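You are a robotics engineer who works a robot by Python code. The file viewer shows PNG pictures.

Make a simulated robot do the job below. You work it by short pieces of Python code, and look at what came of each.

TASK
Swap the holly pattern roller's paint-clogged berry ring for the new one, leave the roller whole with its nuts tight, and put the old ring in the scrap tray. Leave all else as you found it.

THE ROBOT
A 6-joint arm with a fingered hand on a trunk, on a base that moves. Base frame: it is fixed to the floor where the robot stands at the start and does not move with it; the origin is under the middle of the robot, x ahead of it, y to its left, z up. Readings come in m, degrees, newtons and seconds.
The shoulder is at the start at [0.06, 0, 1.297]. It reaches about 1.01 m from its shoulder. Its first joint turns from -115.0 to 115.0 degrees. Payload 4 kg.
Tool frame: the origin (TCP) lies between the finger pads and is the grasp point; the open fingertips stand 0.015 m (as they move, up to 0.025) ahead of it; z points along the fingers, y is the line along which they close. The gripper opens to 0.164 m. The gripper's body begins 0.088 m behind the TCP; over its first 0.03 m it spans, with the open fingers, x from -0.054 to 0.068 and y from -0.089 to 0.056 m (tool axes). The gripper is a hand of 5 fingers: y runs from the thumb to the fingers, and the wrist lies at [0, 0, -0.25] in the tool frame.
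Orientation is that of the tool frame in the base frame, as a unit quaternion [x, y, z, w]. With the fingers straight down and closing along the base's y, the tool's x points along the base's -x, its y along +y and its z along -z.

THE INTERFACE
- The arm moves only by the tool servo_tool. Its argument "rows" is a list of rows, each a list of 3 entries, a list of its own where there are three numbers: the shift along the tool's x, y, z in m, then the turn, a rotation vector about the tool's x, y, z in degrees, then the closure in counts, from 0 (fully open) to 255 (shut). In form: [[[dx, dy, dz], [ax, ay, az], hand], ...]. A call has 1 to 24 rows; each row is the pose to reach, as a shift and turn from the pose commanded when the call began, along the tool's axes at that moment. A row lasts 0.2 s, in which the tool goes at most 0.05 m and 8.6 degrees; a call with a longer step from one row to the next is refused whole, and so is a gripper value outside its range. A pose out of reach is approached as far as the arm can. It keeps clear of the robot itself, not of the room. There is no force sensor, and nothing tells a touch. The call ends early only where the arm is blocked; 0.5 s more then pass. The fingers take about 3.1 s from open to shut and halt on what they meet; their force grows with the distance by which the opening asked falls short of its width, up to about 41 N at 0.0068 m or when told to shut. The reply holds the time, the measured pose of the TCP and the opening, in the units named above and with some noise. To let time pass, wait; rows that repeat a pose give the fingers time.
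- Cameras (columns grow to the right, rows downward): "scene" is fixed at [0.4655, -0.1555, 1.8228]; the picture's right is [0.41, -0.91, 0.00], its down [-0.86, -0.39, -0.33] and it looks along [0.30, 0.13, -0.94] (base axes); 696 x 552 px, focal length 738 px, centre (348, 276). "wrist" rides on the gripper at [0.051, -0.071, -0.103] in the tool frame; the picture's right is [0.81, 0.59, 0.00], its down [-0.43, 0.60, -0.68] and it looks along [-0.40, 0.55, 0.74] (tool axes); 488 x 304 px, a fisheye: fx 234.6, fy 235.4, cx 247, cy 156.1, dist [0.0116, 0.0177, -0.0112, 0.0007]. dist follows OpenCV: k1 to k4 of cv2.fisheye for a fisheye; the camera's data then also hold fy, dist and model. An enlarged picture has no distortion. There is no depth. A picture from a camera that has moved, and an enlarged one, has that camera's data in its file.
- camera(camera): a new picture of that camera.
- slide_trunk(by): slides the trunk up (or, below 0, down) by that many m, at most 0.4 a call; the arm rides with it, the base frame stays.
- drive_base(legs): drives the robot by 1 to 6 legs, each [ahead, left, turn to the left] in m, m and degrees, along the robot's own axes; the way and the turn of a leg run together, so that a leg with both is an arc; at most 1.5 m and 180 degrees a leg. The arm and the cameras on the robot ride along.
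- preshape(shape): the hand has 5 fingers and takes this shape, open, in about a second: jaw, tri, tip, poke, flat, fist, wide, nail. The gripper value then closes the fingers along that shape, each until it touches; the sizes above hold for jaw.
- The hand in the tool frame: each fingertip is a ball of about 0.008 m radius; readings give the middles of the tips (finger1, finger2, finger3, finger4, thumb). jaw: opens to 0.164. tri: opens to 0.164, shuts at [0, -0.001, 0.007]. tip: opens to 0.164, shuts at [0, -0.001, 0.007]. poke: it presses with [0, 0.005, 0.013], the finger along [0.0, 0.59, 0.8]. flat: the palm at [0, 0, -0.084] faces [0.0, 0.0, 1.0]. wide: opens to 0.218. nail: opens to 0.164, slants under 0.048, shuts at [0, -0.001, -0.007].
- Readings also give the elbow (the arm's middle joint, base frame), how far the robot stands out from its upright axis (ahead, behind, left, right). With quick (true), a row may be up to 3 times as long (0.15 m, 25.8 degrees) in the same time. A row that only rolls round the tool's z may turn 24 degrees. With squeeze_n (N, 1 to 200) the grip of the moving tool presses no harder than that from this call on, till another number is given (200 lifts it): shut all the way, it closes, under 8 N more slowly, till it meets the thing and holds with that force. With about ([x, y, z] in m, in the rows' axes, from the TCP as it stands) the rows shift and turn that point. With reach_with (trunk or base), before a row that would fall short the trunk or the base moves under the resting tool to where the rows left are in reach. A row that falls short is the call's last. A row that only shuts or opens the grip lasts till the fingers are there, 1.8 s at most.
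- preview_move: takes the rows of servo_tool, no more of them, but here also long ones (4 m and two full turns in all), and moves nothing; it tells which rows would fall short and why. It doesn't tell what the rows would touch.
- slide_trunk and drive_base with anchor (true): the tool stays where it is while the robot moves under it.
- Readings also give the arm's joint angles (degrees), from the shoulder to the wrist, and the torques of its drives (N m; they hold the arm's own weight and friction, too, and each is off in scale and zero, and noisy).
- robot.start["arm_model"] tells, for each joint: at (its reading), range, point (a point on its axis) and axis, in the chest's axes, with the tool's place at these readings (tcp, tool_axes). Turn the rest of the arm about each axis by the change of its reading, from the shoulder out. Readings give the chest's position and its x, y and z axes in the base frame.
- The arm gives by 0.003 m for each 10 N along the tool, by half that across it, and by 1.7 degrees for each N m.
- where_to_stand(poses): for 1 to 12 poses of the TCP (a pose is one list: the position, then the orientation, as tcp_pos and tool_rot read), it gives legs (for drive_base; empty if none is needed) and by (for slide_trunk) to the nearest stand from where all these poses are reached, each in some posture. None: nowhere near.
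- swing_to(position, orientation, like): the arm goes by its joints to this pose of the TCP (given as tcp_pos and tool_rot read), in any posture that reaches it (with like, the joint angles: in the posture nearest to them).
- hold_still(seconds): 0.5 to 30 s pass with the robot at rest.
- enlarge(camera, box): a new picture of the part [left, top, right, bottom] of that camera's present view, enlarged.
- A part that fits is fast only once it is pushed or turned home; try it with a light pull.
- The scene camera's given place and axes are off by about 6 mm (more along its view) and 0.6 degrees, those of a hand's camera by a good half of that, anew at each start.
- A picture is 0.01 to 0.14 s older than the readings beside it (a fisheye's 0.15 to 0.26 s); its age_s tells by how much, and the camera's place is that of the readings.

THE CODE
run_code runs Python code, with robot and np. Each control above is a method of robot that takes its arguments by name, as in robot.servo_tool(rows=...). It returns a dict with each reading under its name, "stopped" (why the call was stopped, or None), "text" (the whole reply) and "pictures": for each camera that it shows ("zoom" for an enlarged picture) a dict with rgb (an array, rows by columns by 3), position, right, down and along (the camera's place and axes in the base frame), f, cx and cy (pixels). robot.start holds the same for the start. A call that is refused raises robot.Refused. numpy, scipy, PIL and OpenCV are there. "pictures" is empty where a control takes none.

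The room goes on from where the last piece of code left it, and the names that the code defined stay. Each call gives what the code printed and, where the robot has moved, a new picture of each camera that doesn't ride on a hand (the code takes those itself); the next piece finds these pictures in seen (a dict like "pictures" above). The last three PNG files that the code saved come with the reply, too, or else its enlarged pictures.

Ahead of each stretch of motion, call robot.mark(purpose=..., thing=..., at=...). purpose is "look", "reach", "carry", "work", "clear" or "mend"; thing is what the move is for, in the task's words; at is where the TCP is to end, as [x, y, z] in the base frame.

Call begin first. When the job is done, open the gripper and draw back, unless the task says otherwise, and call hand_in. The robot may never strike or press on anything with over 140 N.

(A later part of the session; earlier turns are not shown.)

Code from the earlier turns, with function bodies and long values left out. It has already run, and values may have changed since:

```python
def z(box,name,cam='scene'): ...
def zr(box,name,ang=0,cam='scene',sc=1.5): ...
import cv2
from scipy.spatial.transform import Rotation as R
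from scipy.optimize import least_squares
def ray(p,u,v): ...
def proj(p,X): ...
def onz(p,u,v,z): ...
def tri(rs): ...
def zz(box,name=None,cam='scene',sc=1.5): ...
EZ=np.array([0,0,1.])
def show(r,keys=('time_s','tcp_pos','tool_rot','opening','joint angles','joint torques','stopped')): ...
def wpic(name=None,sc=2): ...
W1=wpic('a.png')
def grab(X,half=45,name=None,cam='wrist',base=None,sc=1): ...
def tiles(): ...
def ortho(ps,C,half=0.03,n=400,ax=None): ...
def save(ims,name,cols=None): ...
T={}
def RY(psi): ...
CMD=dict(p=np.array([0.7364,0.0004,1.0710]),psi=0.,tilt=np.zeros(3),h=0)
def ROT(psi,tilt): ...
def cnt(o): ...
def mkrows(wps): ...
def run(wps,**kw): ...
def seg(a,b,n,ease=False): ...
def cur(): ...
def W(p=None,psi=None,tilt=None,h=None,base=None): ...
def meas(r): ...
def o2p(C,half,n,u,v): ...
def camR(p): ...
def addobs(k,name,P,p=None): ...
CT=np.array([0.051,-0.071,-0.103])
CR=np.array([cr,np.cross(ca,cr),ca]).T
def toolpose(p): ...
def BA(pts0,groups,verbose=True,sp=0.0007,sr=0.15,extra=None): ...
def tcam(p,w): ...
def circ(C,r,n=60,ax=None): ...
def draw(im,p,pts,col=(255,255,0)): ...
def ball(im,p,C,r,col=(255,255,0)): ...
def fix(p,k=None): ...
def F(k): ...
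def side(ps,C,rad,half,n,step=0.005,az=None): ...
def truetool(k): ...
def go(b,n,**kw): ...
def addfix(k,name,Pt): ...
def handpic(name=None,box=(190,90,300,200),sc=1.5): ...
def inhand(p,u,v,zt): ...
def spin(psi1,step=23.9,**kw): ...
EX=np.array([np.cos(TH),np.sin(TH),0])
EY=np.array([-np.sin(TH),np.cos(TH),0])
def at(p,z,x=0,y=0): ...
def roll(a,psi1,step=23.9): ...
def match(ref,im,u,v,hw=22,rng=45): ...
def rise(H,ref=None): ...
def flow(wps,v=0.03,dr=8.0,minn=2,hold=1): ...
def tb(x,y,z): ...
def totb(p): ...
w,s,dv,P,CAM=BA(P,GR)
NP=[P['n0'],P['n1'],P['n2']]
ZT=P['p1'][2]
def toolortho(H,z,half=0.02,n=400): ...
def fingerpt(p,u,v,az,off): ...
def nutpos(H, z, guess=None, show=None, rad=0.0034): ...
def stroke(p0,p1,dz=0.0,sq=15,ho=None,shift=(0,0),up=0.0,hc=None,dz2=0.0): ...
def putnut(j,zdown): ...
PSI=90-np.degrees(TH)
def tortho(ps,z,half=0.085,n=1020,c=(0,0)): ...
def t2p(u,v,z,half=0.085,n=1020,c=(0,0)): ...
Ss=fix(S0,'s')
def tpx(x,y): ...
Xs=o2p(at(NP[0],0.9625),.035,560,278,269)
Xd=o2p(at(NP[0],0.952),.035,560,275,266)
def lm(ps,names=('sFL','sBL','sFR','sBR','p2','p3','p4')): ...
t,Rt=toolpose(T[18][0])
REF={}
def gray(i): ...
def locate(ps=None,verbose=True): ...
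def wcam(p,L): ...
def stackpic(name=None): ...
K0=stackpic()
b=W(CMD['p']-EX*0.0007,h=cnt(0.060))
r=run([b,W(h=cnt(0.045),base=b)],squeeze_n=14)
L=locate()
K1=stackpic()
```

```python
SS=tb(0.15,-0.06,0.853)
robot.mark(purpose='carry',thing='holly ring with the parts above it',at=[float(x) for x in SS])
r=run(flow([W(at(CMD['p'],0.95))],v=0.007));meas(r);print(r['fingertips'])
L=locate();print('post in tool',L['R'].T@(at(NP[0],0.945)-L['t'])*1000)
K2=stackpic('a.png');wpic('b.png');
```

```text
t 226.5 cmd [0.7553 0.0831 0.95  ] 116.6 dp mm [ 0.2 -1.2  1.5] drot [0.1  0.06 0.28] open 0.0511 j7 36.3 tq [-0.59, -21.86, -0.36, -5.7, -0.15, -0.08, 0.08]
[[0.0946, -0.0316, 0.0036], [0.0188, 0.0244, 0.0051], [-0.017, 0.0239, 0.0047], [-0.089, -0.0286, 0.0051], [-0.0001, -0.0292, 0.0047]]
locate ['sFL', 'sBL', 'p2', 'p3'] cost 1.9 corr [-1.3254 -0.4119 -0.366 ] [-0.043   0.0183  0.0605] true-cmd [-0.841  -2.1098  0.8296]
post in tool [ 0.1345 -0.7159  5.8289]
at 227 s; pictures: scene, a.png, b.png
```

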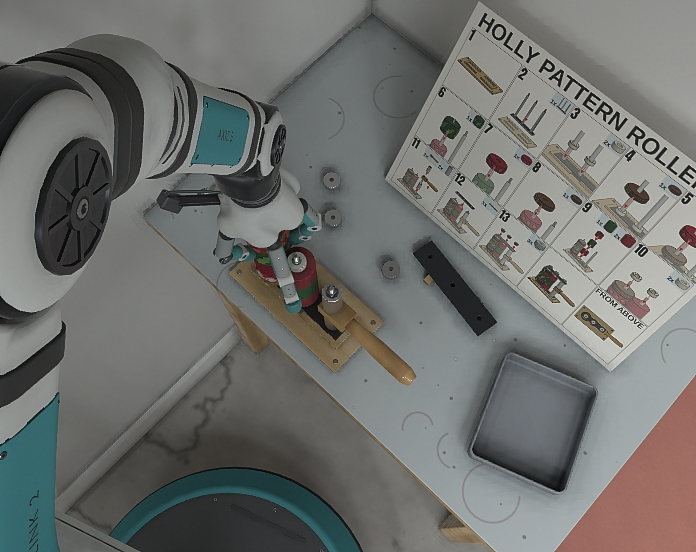

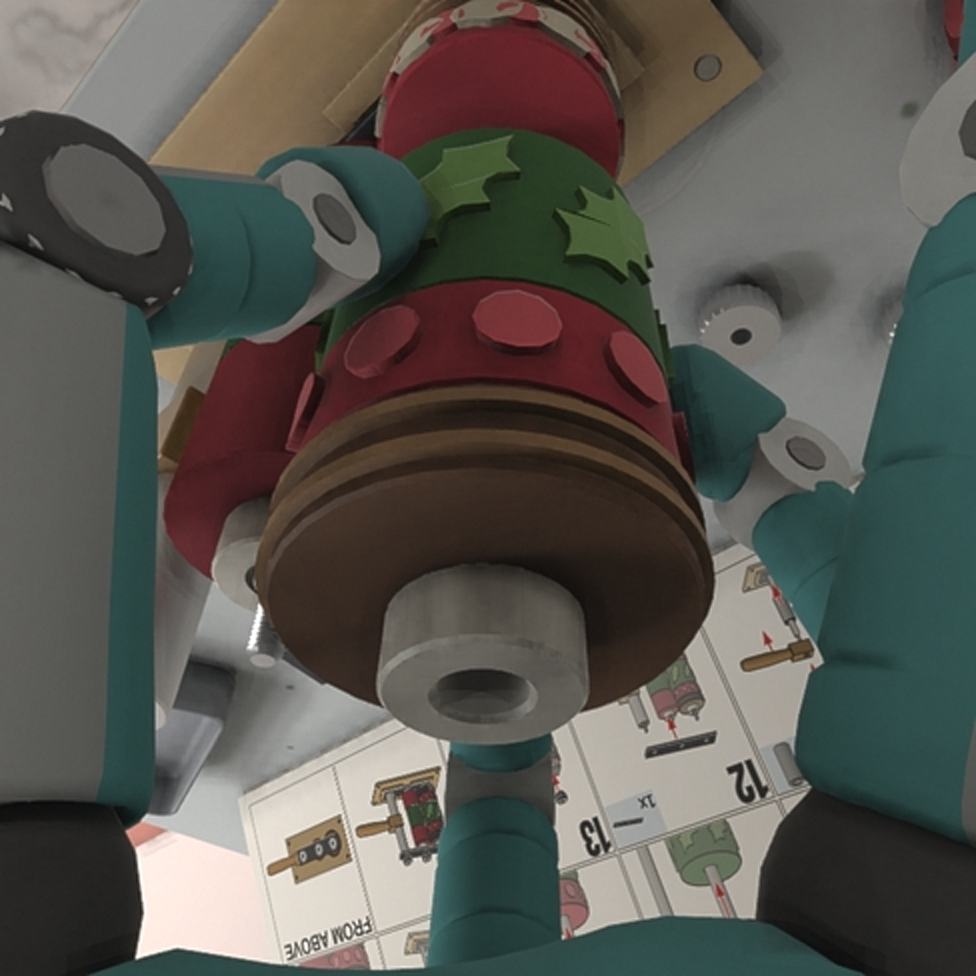

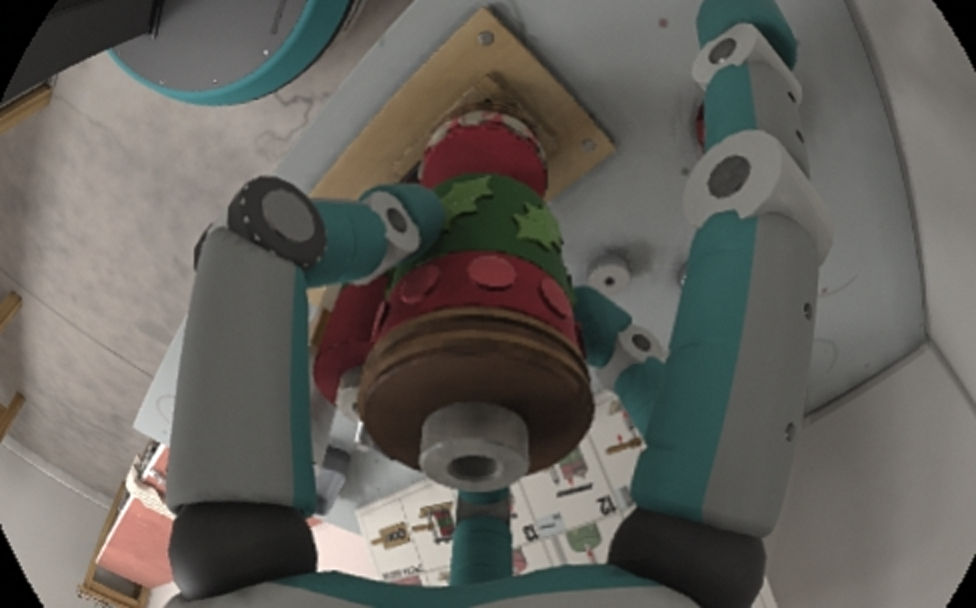

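```python
r=run(flow([W(at(CMD['p'],1.022))],v=0.008));meas(r);print(r['fingertips'])
L=locate();print('post in tool',L['R'].T@(at(NP[0],0.9765)-L['t'])*1000)
K3=stackpic();STACK_OFF=dict(p=CMD['p'].copy(),L=L)
save([K2['rgb'],K3['rgb']],'a.png')
```

```text
t 229.1 cmd [0.7553 0.0831 1.022 ] 116.6 dp mm [-1.2  0.8 -0.1] drot [0.1  0.06 0.28] open 0.0492 j7 36.4 tq [-0.35, -19.62, -0.15, -6.94, -0.11, 0.07, 0.05]
[[0.0934, -0.0304, 0.0042], [0.0165, 0.0236, 0.0047], [-0.017, 0.0239, 0.0047], [-0.089, -0.0286, 0.0051], [-0.0001, -0.0292, 0.0047]]
locate ['sFL', 'sBL', 'p2'] cost 1.0 corr [-0.9538 -0.2281  0.9042] [-0.0068  0.0235  0.0099] true-cmd [-1.3327 -1.2008  0.1169]
post in tool [-0.4962  0.1678 45.6164]
at 229 s; pictures: scene, a.png
```

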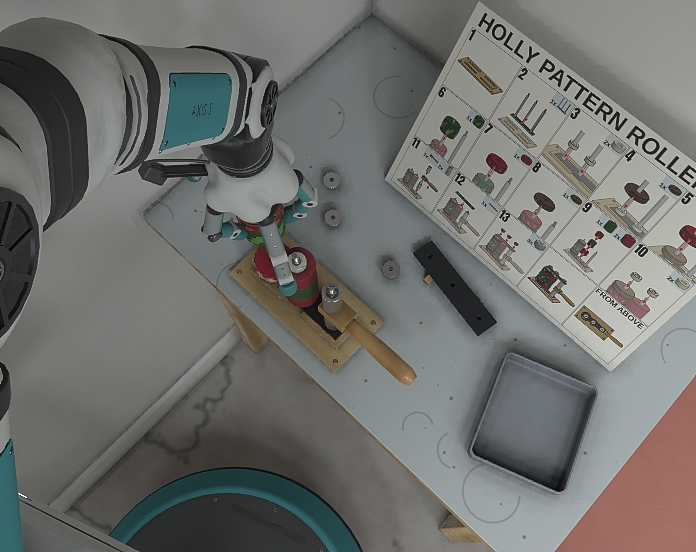

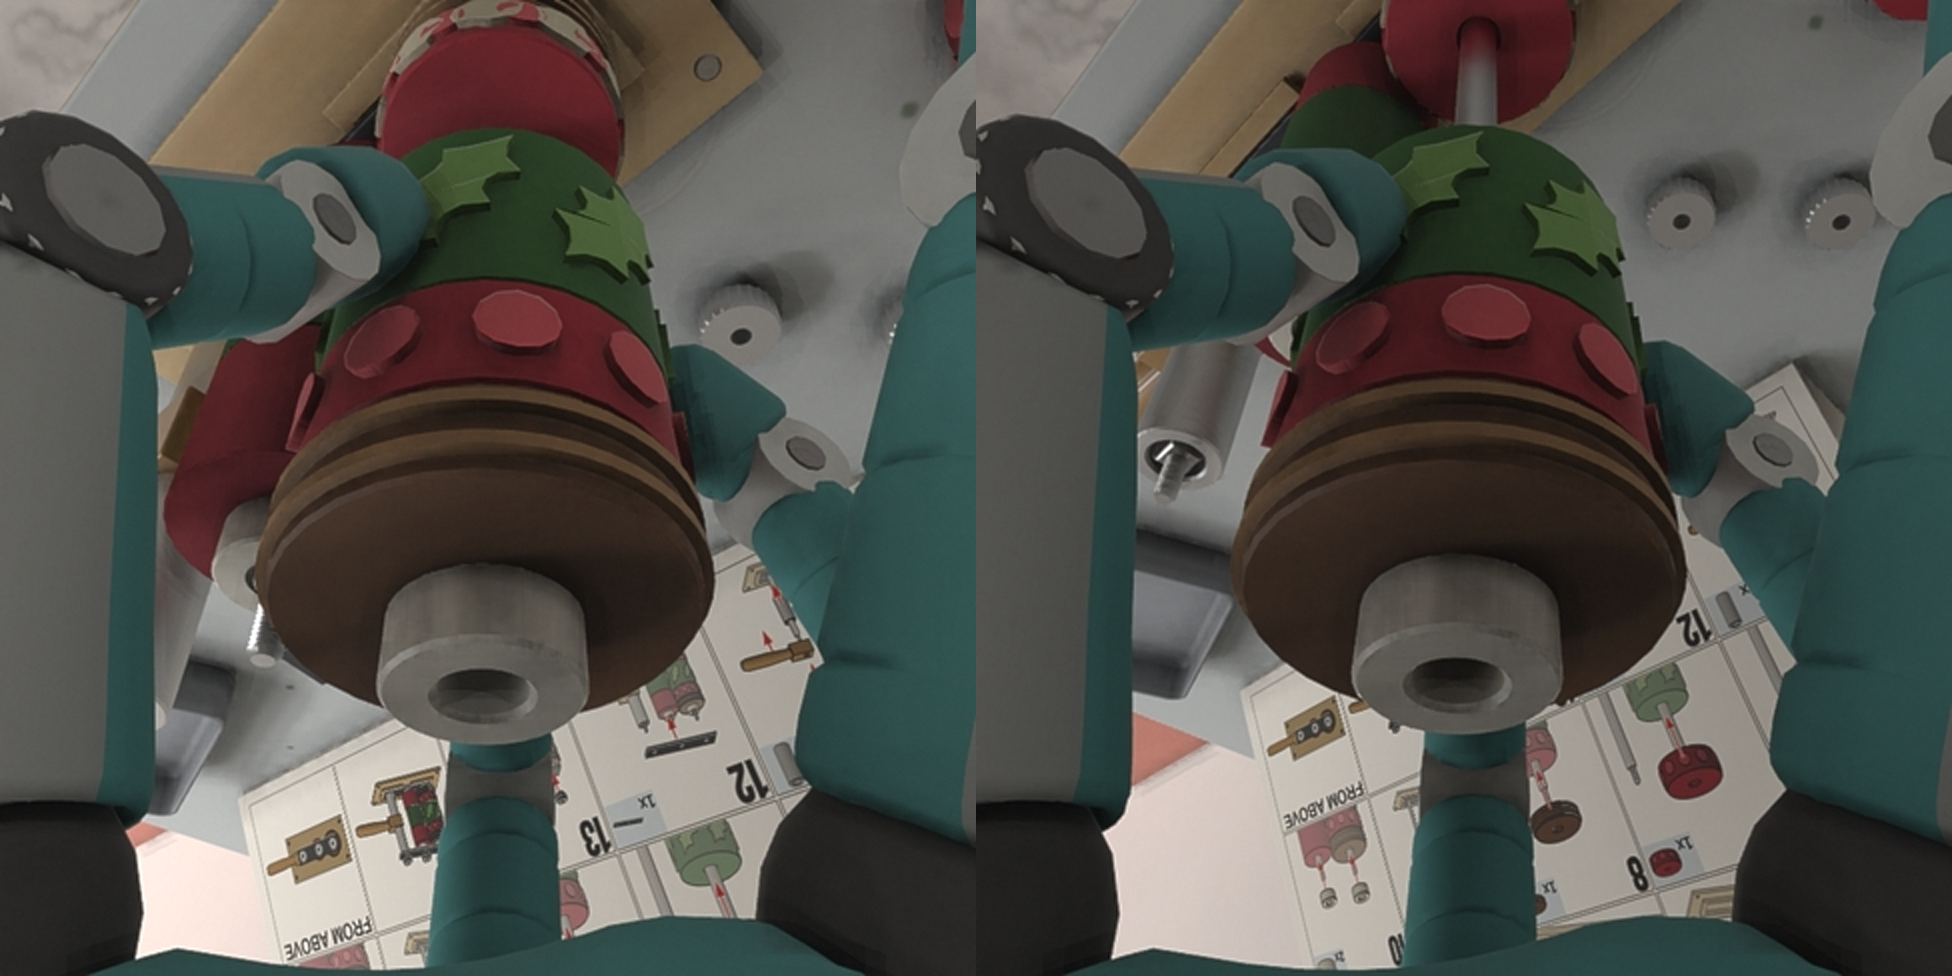

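```python
c=CMD['p'];SSc=SS+np.array([0.0016,0.0016,0])
wp=flow([W(at(c,1.024,0.03,-0.005)),W(at(c,1.015,0.11,-0.04)),W(at(SSc,0.95)),W(at(SSc,0.868))],v=0.022)
r=run(wp);meas(r);print(r['fingertips'])
K4=stackpic()
def cmpstack(a,b):
    for nm,uv in (('spacer',(481,684)),('berry',(511,316)),('leaf',(500,150)),('leaf2',(570,230))):
        m,sc=match(a['rgb'],b['rgb'],*uv,hw=38,rng=50);print(nm,np.round(m-uv,1),round(sc,2),end='; ')
    print()
cmpstack(K3,K4);L=locate()
save(K4['rgb'],'a.png')
```

```text
t 232.4 cmd [ 0.8775 -0.0228  0.868 ] 116.6 dp mm [-0.2 -1.2 -0.6] drot [0.1  0.06 0.28] open 0.0483 j7 24.1 tq [-0.3, -27.9, -0.18, -6.39, -0.12, -0.09, 0.02]
[[0.0934, -0.0304, 0.0042], [0.0182, 0.0231, 0.0051], [-0.0163, 0.0227, 0.0058], [-0.089, -0.0286, 0.0051], [-0.0001, -0.0292, 0.0047]]
spacer [-7.8 -0.7] 0.99; berry [-3.3 -0.1] 0.97; leaf [-1.  -2.3] 0.64; leaf2 [-1.1 -1. ] 0.98; 
locate [] cost 0.0 corr [0. 0. 0.] [0. 0. 0.] true-cmd [-0.8186 -1.7432  0.1217]
at 232 s; pictures: scene, a.png
```

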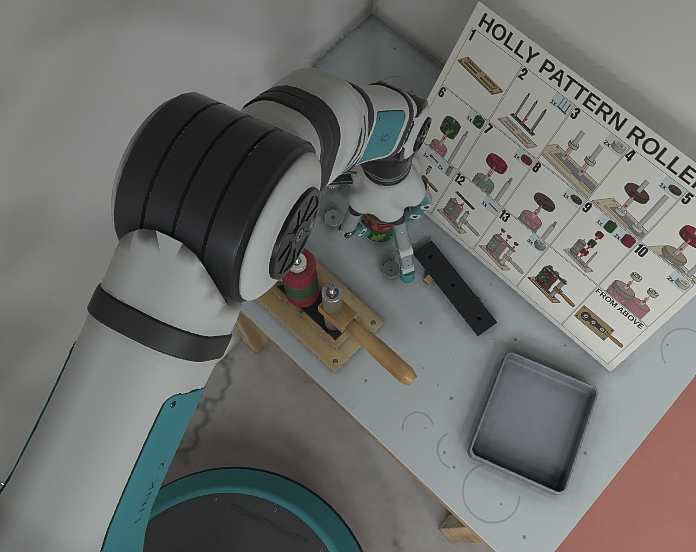

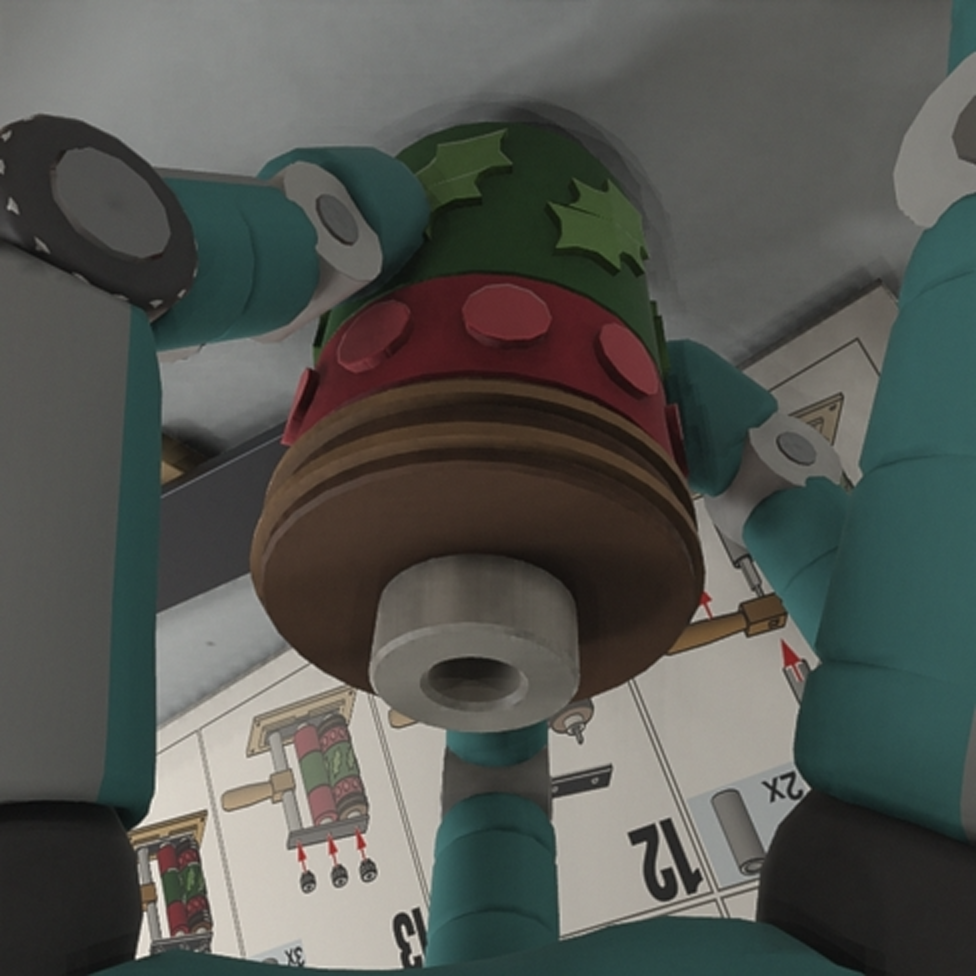

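```python
r=run(flow([W(at(CMD['p'],0.8528))],v=0.004));meas(r)
K5=stackpic();cmpstack(K3,K5)
robot.mark(purpose='clear',thing='holly ring with the parts above it',at=[float(x) for x in CMD['p']])
r=run([W(h=cnt(0.072))]);meas(r);print(r['fingertips'])
K6=stackpic();cmpstack(K3,K6);STACK_PUT=dict(p=CMD['p'].copy(),psi=CMD['psi'])
save([K5['rgb'],K6['rgb']],'a.png')
```

```text
t 233.6 cmd [ 0.8775 -0.0228  0.8528] 116.6 dp mm [-1.7 -1.8  2.9] drot [0.1  0.06 0.28] open 0.0483 j7 24.3 tq [-0.21, -24.42, -0.03, -5.9, -0.25, -0.07, 0.09]
spacer [-1.  -0.8] 0.99; berry [-1.3 -1.9] 0.97; leaf [-1.3 -2.1] 0.61; leaf2 [-1.3 -1.9] 0.98; 
t 235.3 cmd [ 0.8775 -0.0228  0.8528] 116.6 dp mm [-1.8 -0.6 -0.2] drot [0.1  0.06 0.28] open 0.0711 j7 24.1 tq [-0.23, -26.69, -0.15, -6.24, -0.1, 0.0, 0.07]
[[0.1044, -0.0338, -0.0026], [0.0258, 0.0348, 0.0055], [-0.0263, 0.0348, 0.0073], [-0.112, -0.0359, -0.0109], [0.0006, -0.0435, 0.0063]]
spacer [ 4.7 19. ] 0.99; berry [ 5.1 10.1] 0.93; leaf [-38.7  39.8] 0.58; leaf2 [4.9 7. ] 0.98;
at 235 s; pictures: scene, a.png
```

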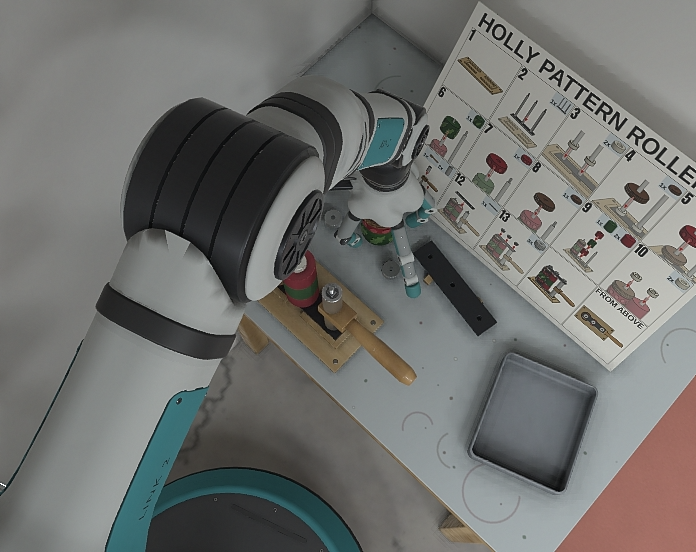

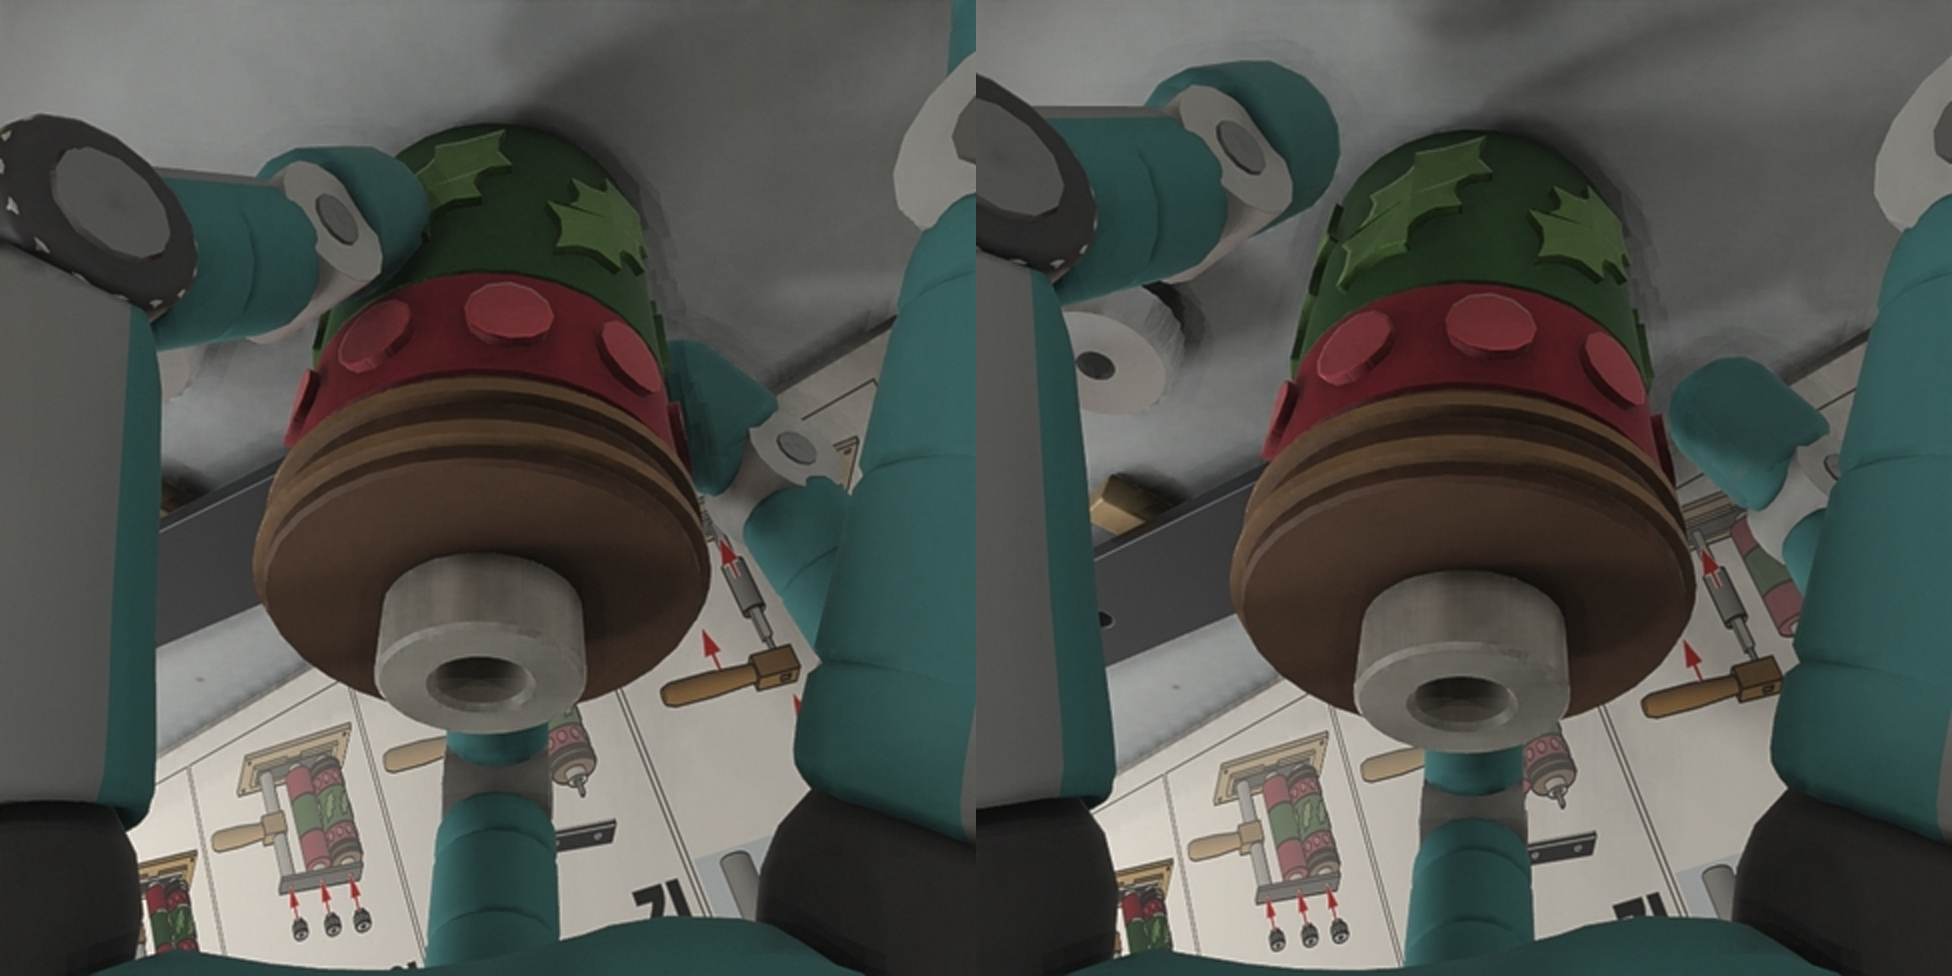

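```python
print('spare',fingerpt(W1,778/2,20/2,-18,0.0085),fingerpt(W1,757/2,168/2,-18,0.0095),'spare in',fingerpt(W1,722/2,50/2,-18,0.0085),fingerpt(W1,728/2,176/2,-18,0.0095))
print('thumb .071',fingerpt(W1,362/2,186/2,-90,0.0085),fingerpt(W1,252/2,198/2,-90,0.0115))
CH={0.0185:[(0.0185,0.005),(0.036,-0.0065),(0.0516,-0.038)],0.0285:[(0.0285,0.0065),(0.0455,-0.007),(0.0586,-0.039)],0.0435:[(0.0435,0.0065),(0.059,-0.009),(0.068,-0.043)],0.09:[(0.09,0.007),(0.0874,-0.0143),(0.0754,-0.047)]}
def chain(r):
    ks=sorted(CH);A=np.array([CH[k] for k in ks]).reshape(len(ks),-1)
    return np.vstack([np.array([np.interp(r,ks,A[:,i]) for i in range(6)]).reshape(3,2),[(0.047,-0.088)]])
SPO=np.array([(0.117,-0.009),tuple(fingerpt(W1,778/2,20/2,-18,0.0085)),tuple(fingerpt(W1,757/2,168/2,-18,0.0095)),(0.047,-0.088)])
SPI=np.array([(0.094,0.005),(0.089,-0.015),(0.0765,-0.047),(0.047,-0.088)])
AZ=dict(f1=-18,f2=54,f3=126,f4=198,th=270)
def handpts(r,sp=0.0,fr=0.0095):
    out={}
    for f,az in AZ.items():
        c=SPO*(1-sp)+SPI*sp if f in('f1','f4') else chain(r)
        q=np.vstack([np.linspace(c[i],c[i+1],8) for i in range(3)]);a=np.radians(az)
        out[f]=(np.c_[q[:,0]*np.cos(a),q[:,0]*np.sin(a),q[:,1]],fr)
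    g=[(rr*np.cos(a),rr*np.sin(a),z) for z in(-0.084,-0.135) for rr in np.linspace(0,0.057,30) for a in np.linspace(0,2*np.pi,180)]
    out['palm']=(np.array(g),0)
    out['cam']=(np.array([[0.061,-0.079,-0.113]]),0.024)
    out['wrist']=(np.array([[0,0,z] for z in np.linspace(-0.17,-0.27,6)]),0.052)
    return out
def cyl(Q,x,y,r,z0,z1):
    a=np.hypot(Q[:,0]-x,Q[:,1]-y)-r;b=np.maximum(z0-Q[:,2],Q[:,2]-z1)
    return np.hypot(np.maximum(a,0),np.maximum(b,0))+np.minimum(np.maximum(a,b),0)
def box(Q,lo,hi):
    d=np.maximum(np.array(lo)-Q,Q-np.array(hi));return np.linalg.norm(np.maximum(d,0),axis=1)+np.minimum(d.max(1),0)
OBST=dict(table=lambda Q:box(Q,(-0.076,-0.55,0.79),(0.42,0.21,ZT)),plate=lambda Q:box(Q,(-0.048,-0.163,0.8),(0.048,0.047,0.8255)),
 disc=lambda Q:cyl(Q,0,0,.0272,.841,.8545),ring=lambda Q:cyl(Q,0,0,.0265,.8545,.8745),
 post=lambda Q:np.minimum(cyl(Q,0,0,.005,.83,.963),cyl(Q,0,0,.003,.83,.9765)),
 ink=lambda Q:np.minimum(np.minimum(cyl(Q,0,-.0524,.0245,.84,.952),cyl(Q,0,-.0524,.012,.84,.962)),cyl(Q,0,-.0524,.003,.84,.9765)),
 post3=lambda Q:np.minimum(np.minimum(cyl(Q,0,-.1127,.0125,.83,.962),cyl(Q,0,-.1127,.003,.84,.9765)),box(Q,(-.018,-.25,.885),(.018,-.096,.908))),
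 wall=lambda Q:0.21-Q[:,1],stack=lambda Q:cyl(Q,.15,-.06,.028,.8,.907),new=lambda Q:cyl(Q,.0834,.1142,.028,.8,.839),
 nuts=lambda Q:np.min([cyl(Q,x,y,.0135,.8,.836) for x,y in((.111,-.116),(.111,0),(.155,.042))],0),
 sheet=lambda Q:np.where(Q[:,1]<0.0,((0.215-Q[:,0])*0.867+(Q[:,2]-ZT)*0.498),np.hypot(np.maximum((0.215-Q[:,0])*0.867+(Q[:,2]-ZT)*0.498,0),Q[:,1]+0.0126)))
def clear(p,Rm,r,sp=0.0,skip=(),thr=0.008,hp=None):
    o={}
    for k,(q,rad) in (hp or handpts(r,sp)).items():
        X=Rm.apply(q)+p;Q=np.c_[(X-NP[0])@EX,(X-NP[0])@EY,X[:,2]]
        for n,f in OBST.items():
            if n in skip: continue
            d=f(Q).min()-rad
            if d<thr:o[k+'-'+n]=round(float(d)*1000,1)
    return o
def tilted(psi,th,c,zc):
    d=RY(psi).apply([np.cos(np.radians(-18)),np.sin(np.radians(-18)),0]);tilt=np.cross(EZ,d)*th
    Rm=ROT(psi,tilt);M=np.array([0.0107*np.cos(np.radians(-18)),0.0107*np.sin(np.radians(-18)),0.006])
    return at(NP[0],zc)+c*d-Rm.apply(M),tilt,Rm,d
for dpsi in (6,10,14):
  for th,c,zc in ((30,0.010,0.8695),(31,0.009,0.870),(29,0.011,0.8695)):
    p,tilt,Rm,d=tilted(PSI+dpsi,th,c,zc)
    print(dpsi,th,c,zc,'open',clear(p,Rm,0.043),'\n     shut',clear(p,Rm,0.032,0.5))
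```

```text
spare [ 0.1032 -0.0234] [ 0.0797 -0.0503] spare in [ 0.0924 -0.0157] [ 0.0759 -0.047 ]
thumb .071 [ 0.053  -0.0141] [ 0.0697 -0.046 ]
6 30 0.01 0.8695 open {'f1-table': 1.5, 'f2-ring': 6.6, 'th-ring': 6.6, 'palm-post': 0.9} 
     shut {'f1-table': 1.1, 'f2-disc': 6.1, 'f2-ring': -4.2, 'f3-ring': 3.6, 'f3-ink': 7.7, 'f4-ink': 7.6, 'th-disc': 6.1, 'th-ring': -4.2, 'palm-post': 0.9}
6 31 0.009 0.87 open {'f1-table': 0.2, 'f2-ring': 6.3, 'f3-ink': 7.8, 'th-ring': 6.3, 'palm-post': 1.9} 
     shut {'f1-table': 0.1, 'f2-disc': 6.6, 'f2-ring': -4.5, 'f3-ring': 4.7, 'f3-ink': 7.3, 'f4-ink': 7.7, 'th-disc': 6.6, 'th-ring': -4.5, 'palm-post': 1.9}
6 29 0.011 0.8695 open {'f1-table': 3.2, 'f2-ring': 6.9, 'th-ring': 6.9, 'palm-post': 0.7} 
     shut {'f1-table': 2.6, 'f2-disc': 6.2, 'f2-ring': -4.0, 'f3-ring': 2.9, 'f4-ink': 7.4, 'th-disc': 6.2, 'th-ring': -4.0, 'palm-post': 0.7}
10 30 0.01 0.8695 open {'f1-table': 1.5, 'f2-ring': 6.6, 'f3-ink': 5.4, 'th-ring': 6.6, 'palm-post': 0.9} 
     shut {'f1-table': 1.1, 'f2-disc': 6.1, 'f2-ring': -4.2, 'f3-ring': 3.6, 'f3-ink': 5.7, 'th-disc': 6.1, 'th-ring': -4.2, 'palm-post': 0.9}
10 31 0.009 0.87 open {'f1-table': 0.2, 'f2-ring': 6.3, 'f3-ink': 5.1, 'th-ring': 6.3, 'palm-post': 1.9} 
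     shut {'f1-table': 0.1, 'f2-disc': 6.6, 'f2-ring': -4.5, 'f3-ring': 4.7, 'f3-ink': 5.2, 'th-disc': 6.6, 'th-ring': -4.5, 'palm-post': 1.9}
10 29 0.011 0.8695 open {'f1-table': 3.2, 'f2-ring': 6.9, 'f3-ink': 5.8, 'th-ring': 6.9, 'palm-post': 0.7} 
     shut {'f1-table': 2.6, 'f2-disc': 6.2, 'f2-ring': -4.0, 'f3-ring': 2.9, 'f3-ink': 6.3, 'th-disc': 6.2, 'th-ring': -4.0, 'palm-post': 0.7}
14 30 0.01 0.8695 open {'f1-table': 1.5, 'f2-ring': 6.6, 'f3-ink': 2.7, 'th-ring': 6.6, 'palm-post': 0.9} 
     shut {'f1-table': 1.1, 'f2-disc': 6.1, 'f2-ring': -4.2, 'f3-ring': 3.6, 'f3-ink': 3.7, 'th-disc': 6.1, 'th-ring': -4.2, 'palm-post': 0.9}
14 31 0.009 0.87 open {'f1-table': 0.2, 'f2-ring': 6.3, 'f3-ink': 2.4, 'th-ring': 6.3, 'palm-post': 1.9} 
     shut {'f1-table': 0.1, 'f2-disc': 6.6, 'f2-ring': -4.5, 'f3-ring': 4.7, 'f3-ink': 3.2, 'th-disc': 6.6, 'th-ring': -4.5, 'palm-post': 1.9}
14 29 0.011 0.8695 open {'f1-table': 3.2, 'f2-ring': 6.9, 'f3-ink': 3.1, 'th-ring': 6.9, 'palm-post': 0.7} 
     shut {'f1-table': 2.6, 'f2-disc': 6.2, 'f2-ring': -4.0, 'f3-ring': 2.9, 'f3-ink': 4.3, 'th-disc': 6.2, 'th-ring': -4.0, 'palm-post': 0.7}
at 235 s; pictures: none, as the robot has not moved
```

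```python
PO=PSI+7
pg,tilt,Rm,dlow=tilted(PO,30.5,0.010,0.870)
print(totb(pg),tilt,clear(pg,Rm,0.043))
pgc=pg+np.array([0.0013,0.0016,0]);c=CMD['p']
WPO=flow([W(at(c,0.90)),W(at(c,0.95)),W(at(c,1.02,-0.06,0.04),psi=PO,tilt=tilt*0.3),W(pgc+[0,0,0.135],psi=PO,tilt=tilt*0.85),W(pgc+[0,0,0.09],psi=PO,tilt=tilt),W(pgc+[0,0,0.02],psi=PO,tilt=tilt)],v=0.028,dr=6)
def checkpath(wps,r=0.043,sp=0,skip=(),thr=0.006):
    hp=handpts(r,sp)
    for i,(p,psi,t,h) in enumerate(wps):
        o=clear(p-np.array([0.0013,0.0016,0]),ROT(psi,t),r,sp,skip,thr,hp)
        if o:print(i,totb(p),o)
print(len(WPO));checkpath(WPO)
print(robot.preview_move(rows=mkrows(WPO[::2]+[W(pgc,psi=PO,tilt=tilt)]))['text'])
```

```text
[-0.0007  0.0038  0.8806] [-30.193    4.3165   0.    ] {'f1-table': 1.1, 'f2-ring': 6.6, 'f3-ink': 7.6, 'th-ring': 6.6, 'palm-post': 1.9}
17
0 [ 0.151  -0.058   0.8669] {'f2-stack': 5.8, 'f3-stack': 5.6, 'th-stack': 5.2}
1 [ 0.151 -0.058  0.895] {'f2-stack': 5.8, 'f3-stack': 5.6, 'th-stack': 5.2}
every row is in reach
fingertips at the last pose, as now bent (base frame): [[0.768, 0.181, 0.828], [0.797, 0.089, 0.869], [0.775, 0.048, 0.893], [0.675, 0.02, 0.939], [0.714, 0.1, 0.868]]
at 235 s; pictures: scene
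```

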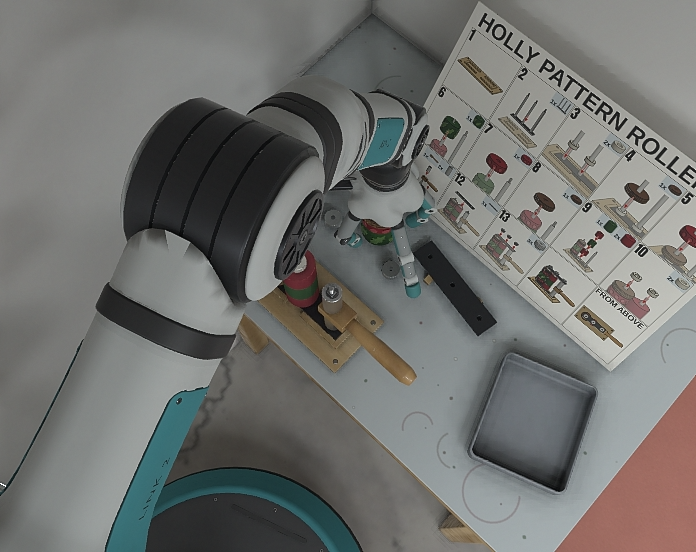

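```python
robot.mark(purpose='reach',thing='paint-clogged berry ring',at=[float(x) for x in pg])
wp=flow([W(at(c,0.88)),W(at(c,0.94)),W(at(c,1.015,-0.06,0.025),psi=PO,tilt=tilt*0.35),W(pgc+[0,0,0.14],psi=PO,tilt=tilt*0.9),W(pgc+[0,0,0.11],psi=PO,tilt=tilt)],v=0.024,dr=5.5)
checkpath(wp)
r=run(wp);meas(r);print(r['fingertips'],r['joint angles'],r['elbow'])
L=locate();print('rot err',np.degrees((Rm.inv()*R.from_matrix(L['R'])).as_rotvec()))
wpic('a.png');zz([130,60,400,320],'b.png');
```

```text
0 [ 0.151  -0.058   0.8645] {'f2-stack': 5.8, 'f3-stack': 5.6, 'th-stack': 5.2}
1 [ 0.151  -0.058   0.8881] {'f2-stack': 5.8, 'f3-stack': 5.6, 'th-stack': 5.2}
2 [ 0.151  -0.058   0.9125] {'f2-stack': 5.8, 'f3-stack': 5.6, 'th-stack': 5.2}
t 238.8 cmd [0.7557 0.0868 0.9906] 116.1 dp mm [-1.3 -0.4 -0.1] drot [ 0.17  0.01 -0.  ] open 0.0711 j7 72.1 tq [-0.23, -22.61, -0.09, -5.99, -0.42, 0.43, -0.03]
[[0.11, -0.0351, -0.0079], [0.0258, 0.0348, 0.0055], [-0.0263, 0.0348, 0.0073], [-0.1125, -0.0371, -0.0112], [0.0006, -0.0435, 0.0063]] [-23.0, 44.8, 0.0, 100.8, -31.4, 55.6, 72.1] [0.5321, 0.1079, 1.5197]
locate ['sBL', 'p6'] cost 0.2 corr [ 0.2643 -0.1305  0.3494] [ 0.0104 -0.0247 -0.06  ] true-cmd [-1.4262 -2.4374  1.1536]
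rot err [0.1619 0.032  0.1385]
at 239 s; pictures: scene, a.png, b.png
```

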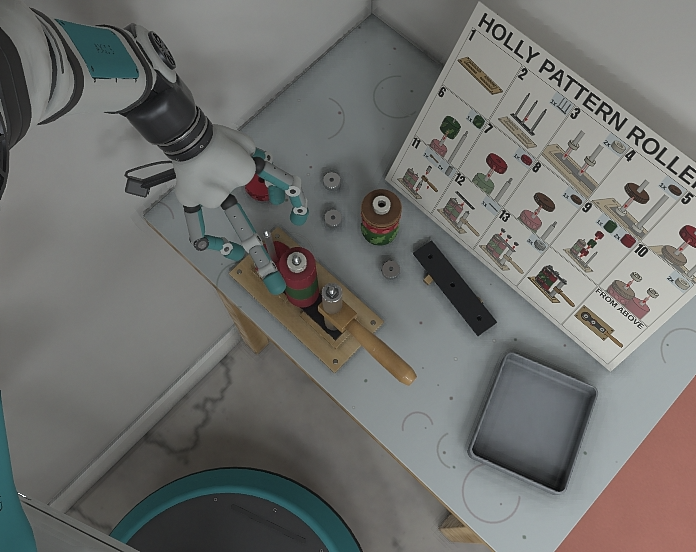

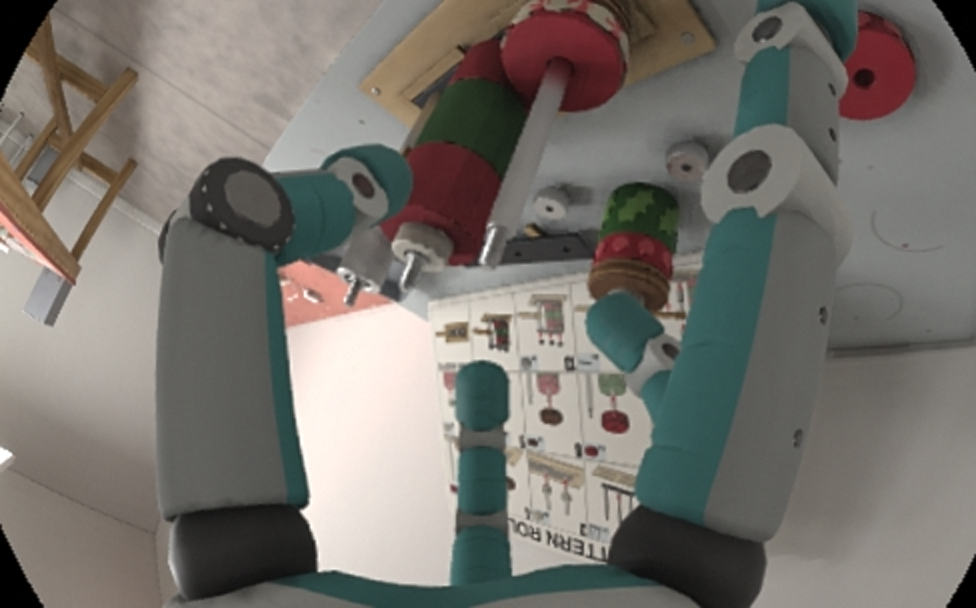

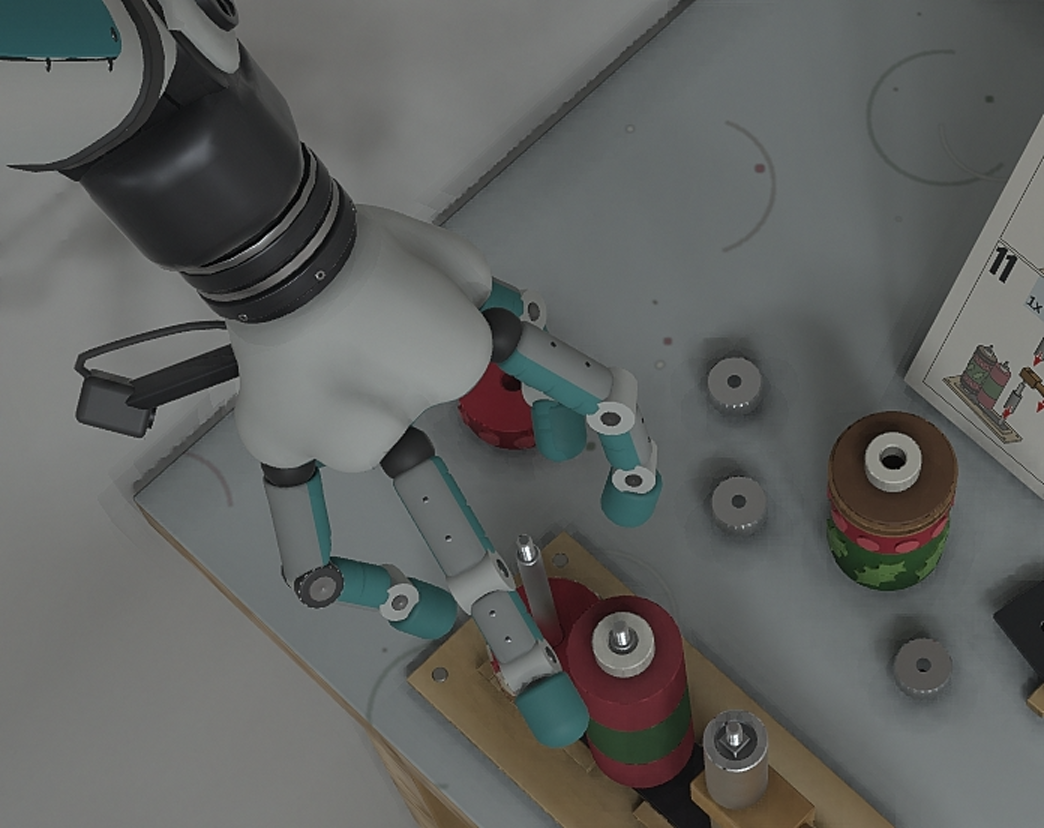

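```python
pgc=pg+np.array([0.0014,0.0021,0])
r=run(flow([W(pgc+[0,0,0.010])],v=0.018));meas(r)
L=locate();print('true - plan',(L['t']-pg)*1000,'rot err',np.degrees((Rm.inv()*R.from_matrix(L['R'])).as_rotvec()))
wpic('a.png');grab(at(NP[0],0.95),60,'b.png',cam='scene',base=Ss,sc=1.5)
K=stackpic();q=wcam(K,L);im=K['rgb'].copy()
for z,rr in ((0.8745,0.0262),(0.9765,0.0023),(0.963,0.005)): draw(im,q,circ(at(NP[0],z),rr))
save(im,'c.png')
```

```text
t 240.8 cmd [0.7558 0.0873 0.8906] 116.1 dp mm [-1.3 -0.1  0.8] drot [0.31 0.06 0.13] open 0.0711 j7 77.3 tq [-0.6, -23.81, -0.26, -5.08, -0.34, 0.57, 0.0]
locate ['sFL', 'p4'] cost 0.7 corr [ 0.7575 -0.7198 -0.4491] [-0.0065  0.0782  0.0438] true-cmd [-1.7896 -2.2301  0.7601]
true - plan [-0.3896 -0.1301 10.7601] rot err [0.2525 0.003  0.0335]
at 241 s; pictures: scene, a.png, b.png, c.png
```

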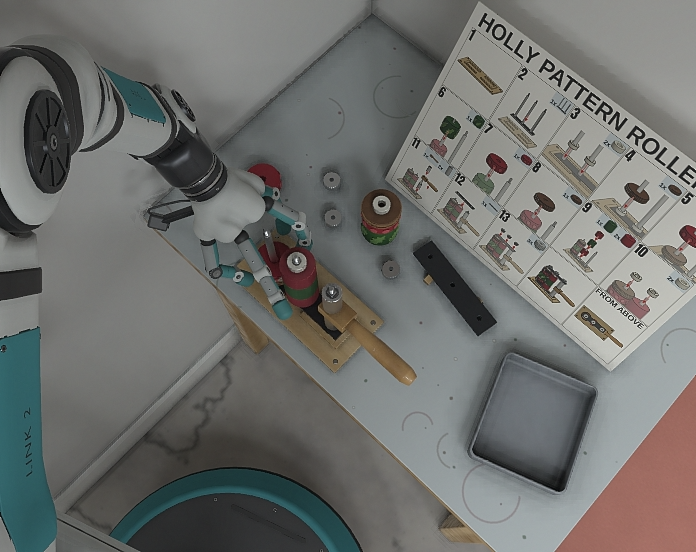

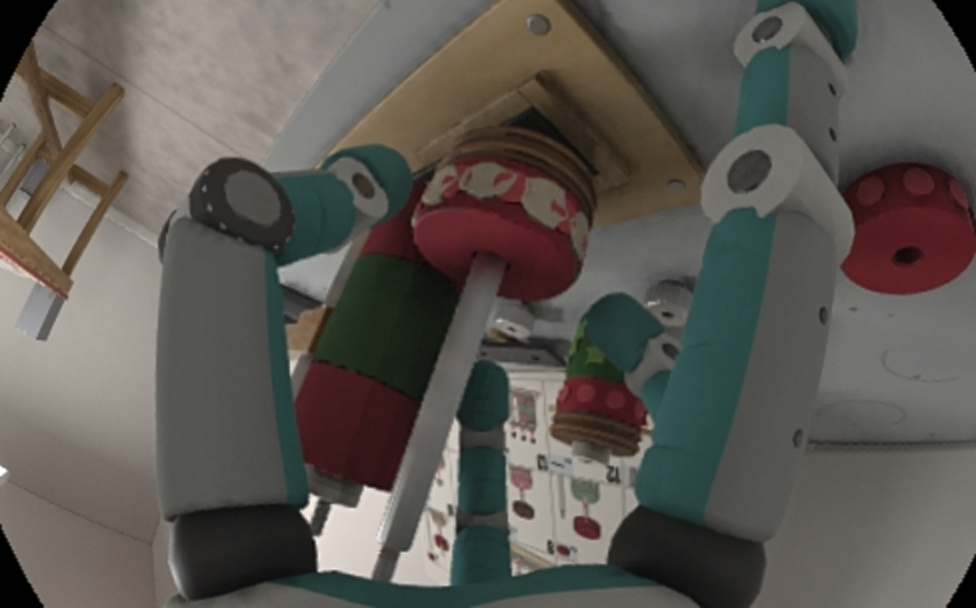

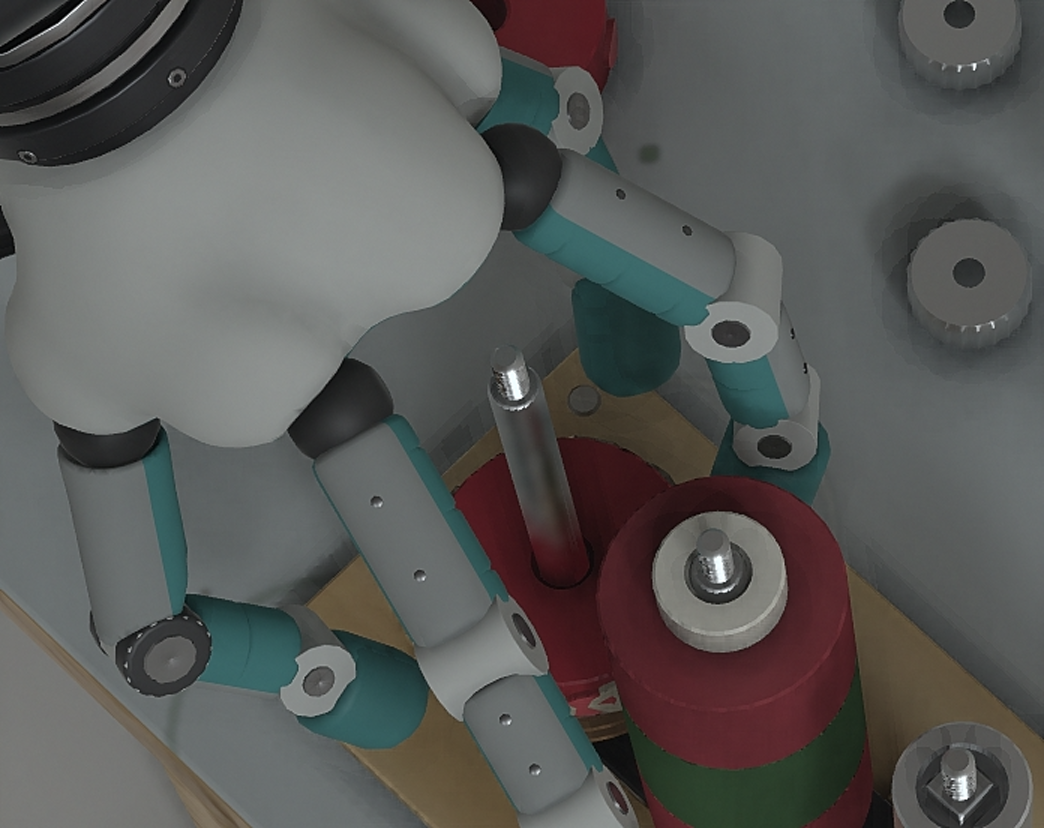

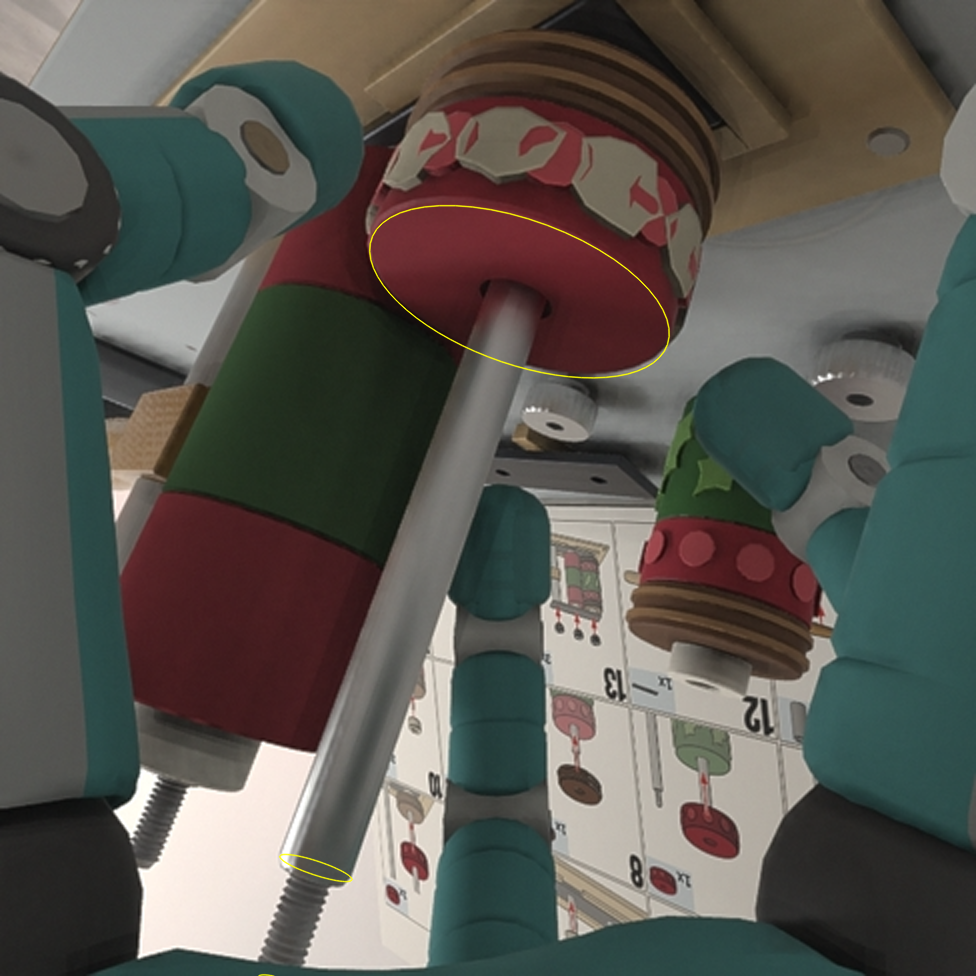

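```python
b=W(CMD['p']+[0.0002,0,-0.0112],h=cnt(0.066))
r=run(flow([b],v=0.004));meas(r)
L=locate();print('true - plan',(L['t']-pg)*1000)
Ka=stackpic()
ok=(L['t']-pg)[2]<0.0012
if ok:
    r=run([W(h=cnt(0.043))],squeeze_n=15);meas(r);print(r['fingertips'])
Kb=stackpic()
save([Ka['rgb'],Kb['rgb']],'a.png');grab(at(NP[0],0.92),60,'b.png',cam='scene',base=Ss,sc=1.5);
```

```text
t 242.0 cmd [0.756  0.0873 0.8794] 116.1 dp mm [-0.4 -0.6  0.3] drot [0.31 0.06 0.13] open 0.0652 j7 77.7 tq [-0.15, -24.7, -0.16, -4.44, -0.44, 0.5, 0.05]
locate ['sFL', 'p4'] cost 0.1 corr [ 0.1211  0.0867 -0.1788] [0.004  0.0338 0.0381] true-cmd [-1.3345 -2.0533  0.5678]
true - plan [ 0.2655  0.0467 -0.6322]
t 243.3 cmd [0.756  0.0873 0.8794] 116.1 dp mm [-2.2 -1.9  0.4] drot [0.4  0.12 0.11] open 0.0479 j7 77.7 tq [0.84, -25.26, -0.42, -5.04, -0.78, 0.86, -0.02]
[[0.1032, -0.0332, -0.0023], [0.0179, 0.027, 0.0068], [-0.011, 0.0151, 0.0002], [-0.1048, -0.0347, -0.0036], [-0.0001, -0.0296, 0.005]]
at 243 s; pictures: scene, a.png, b.png
```

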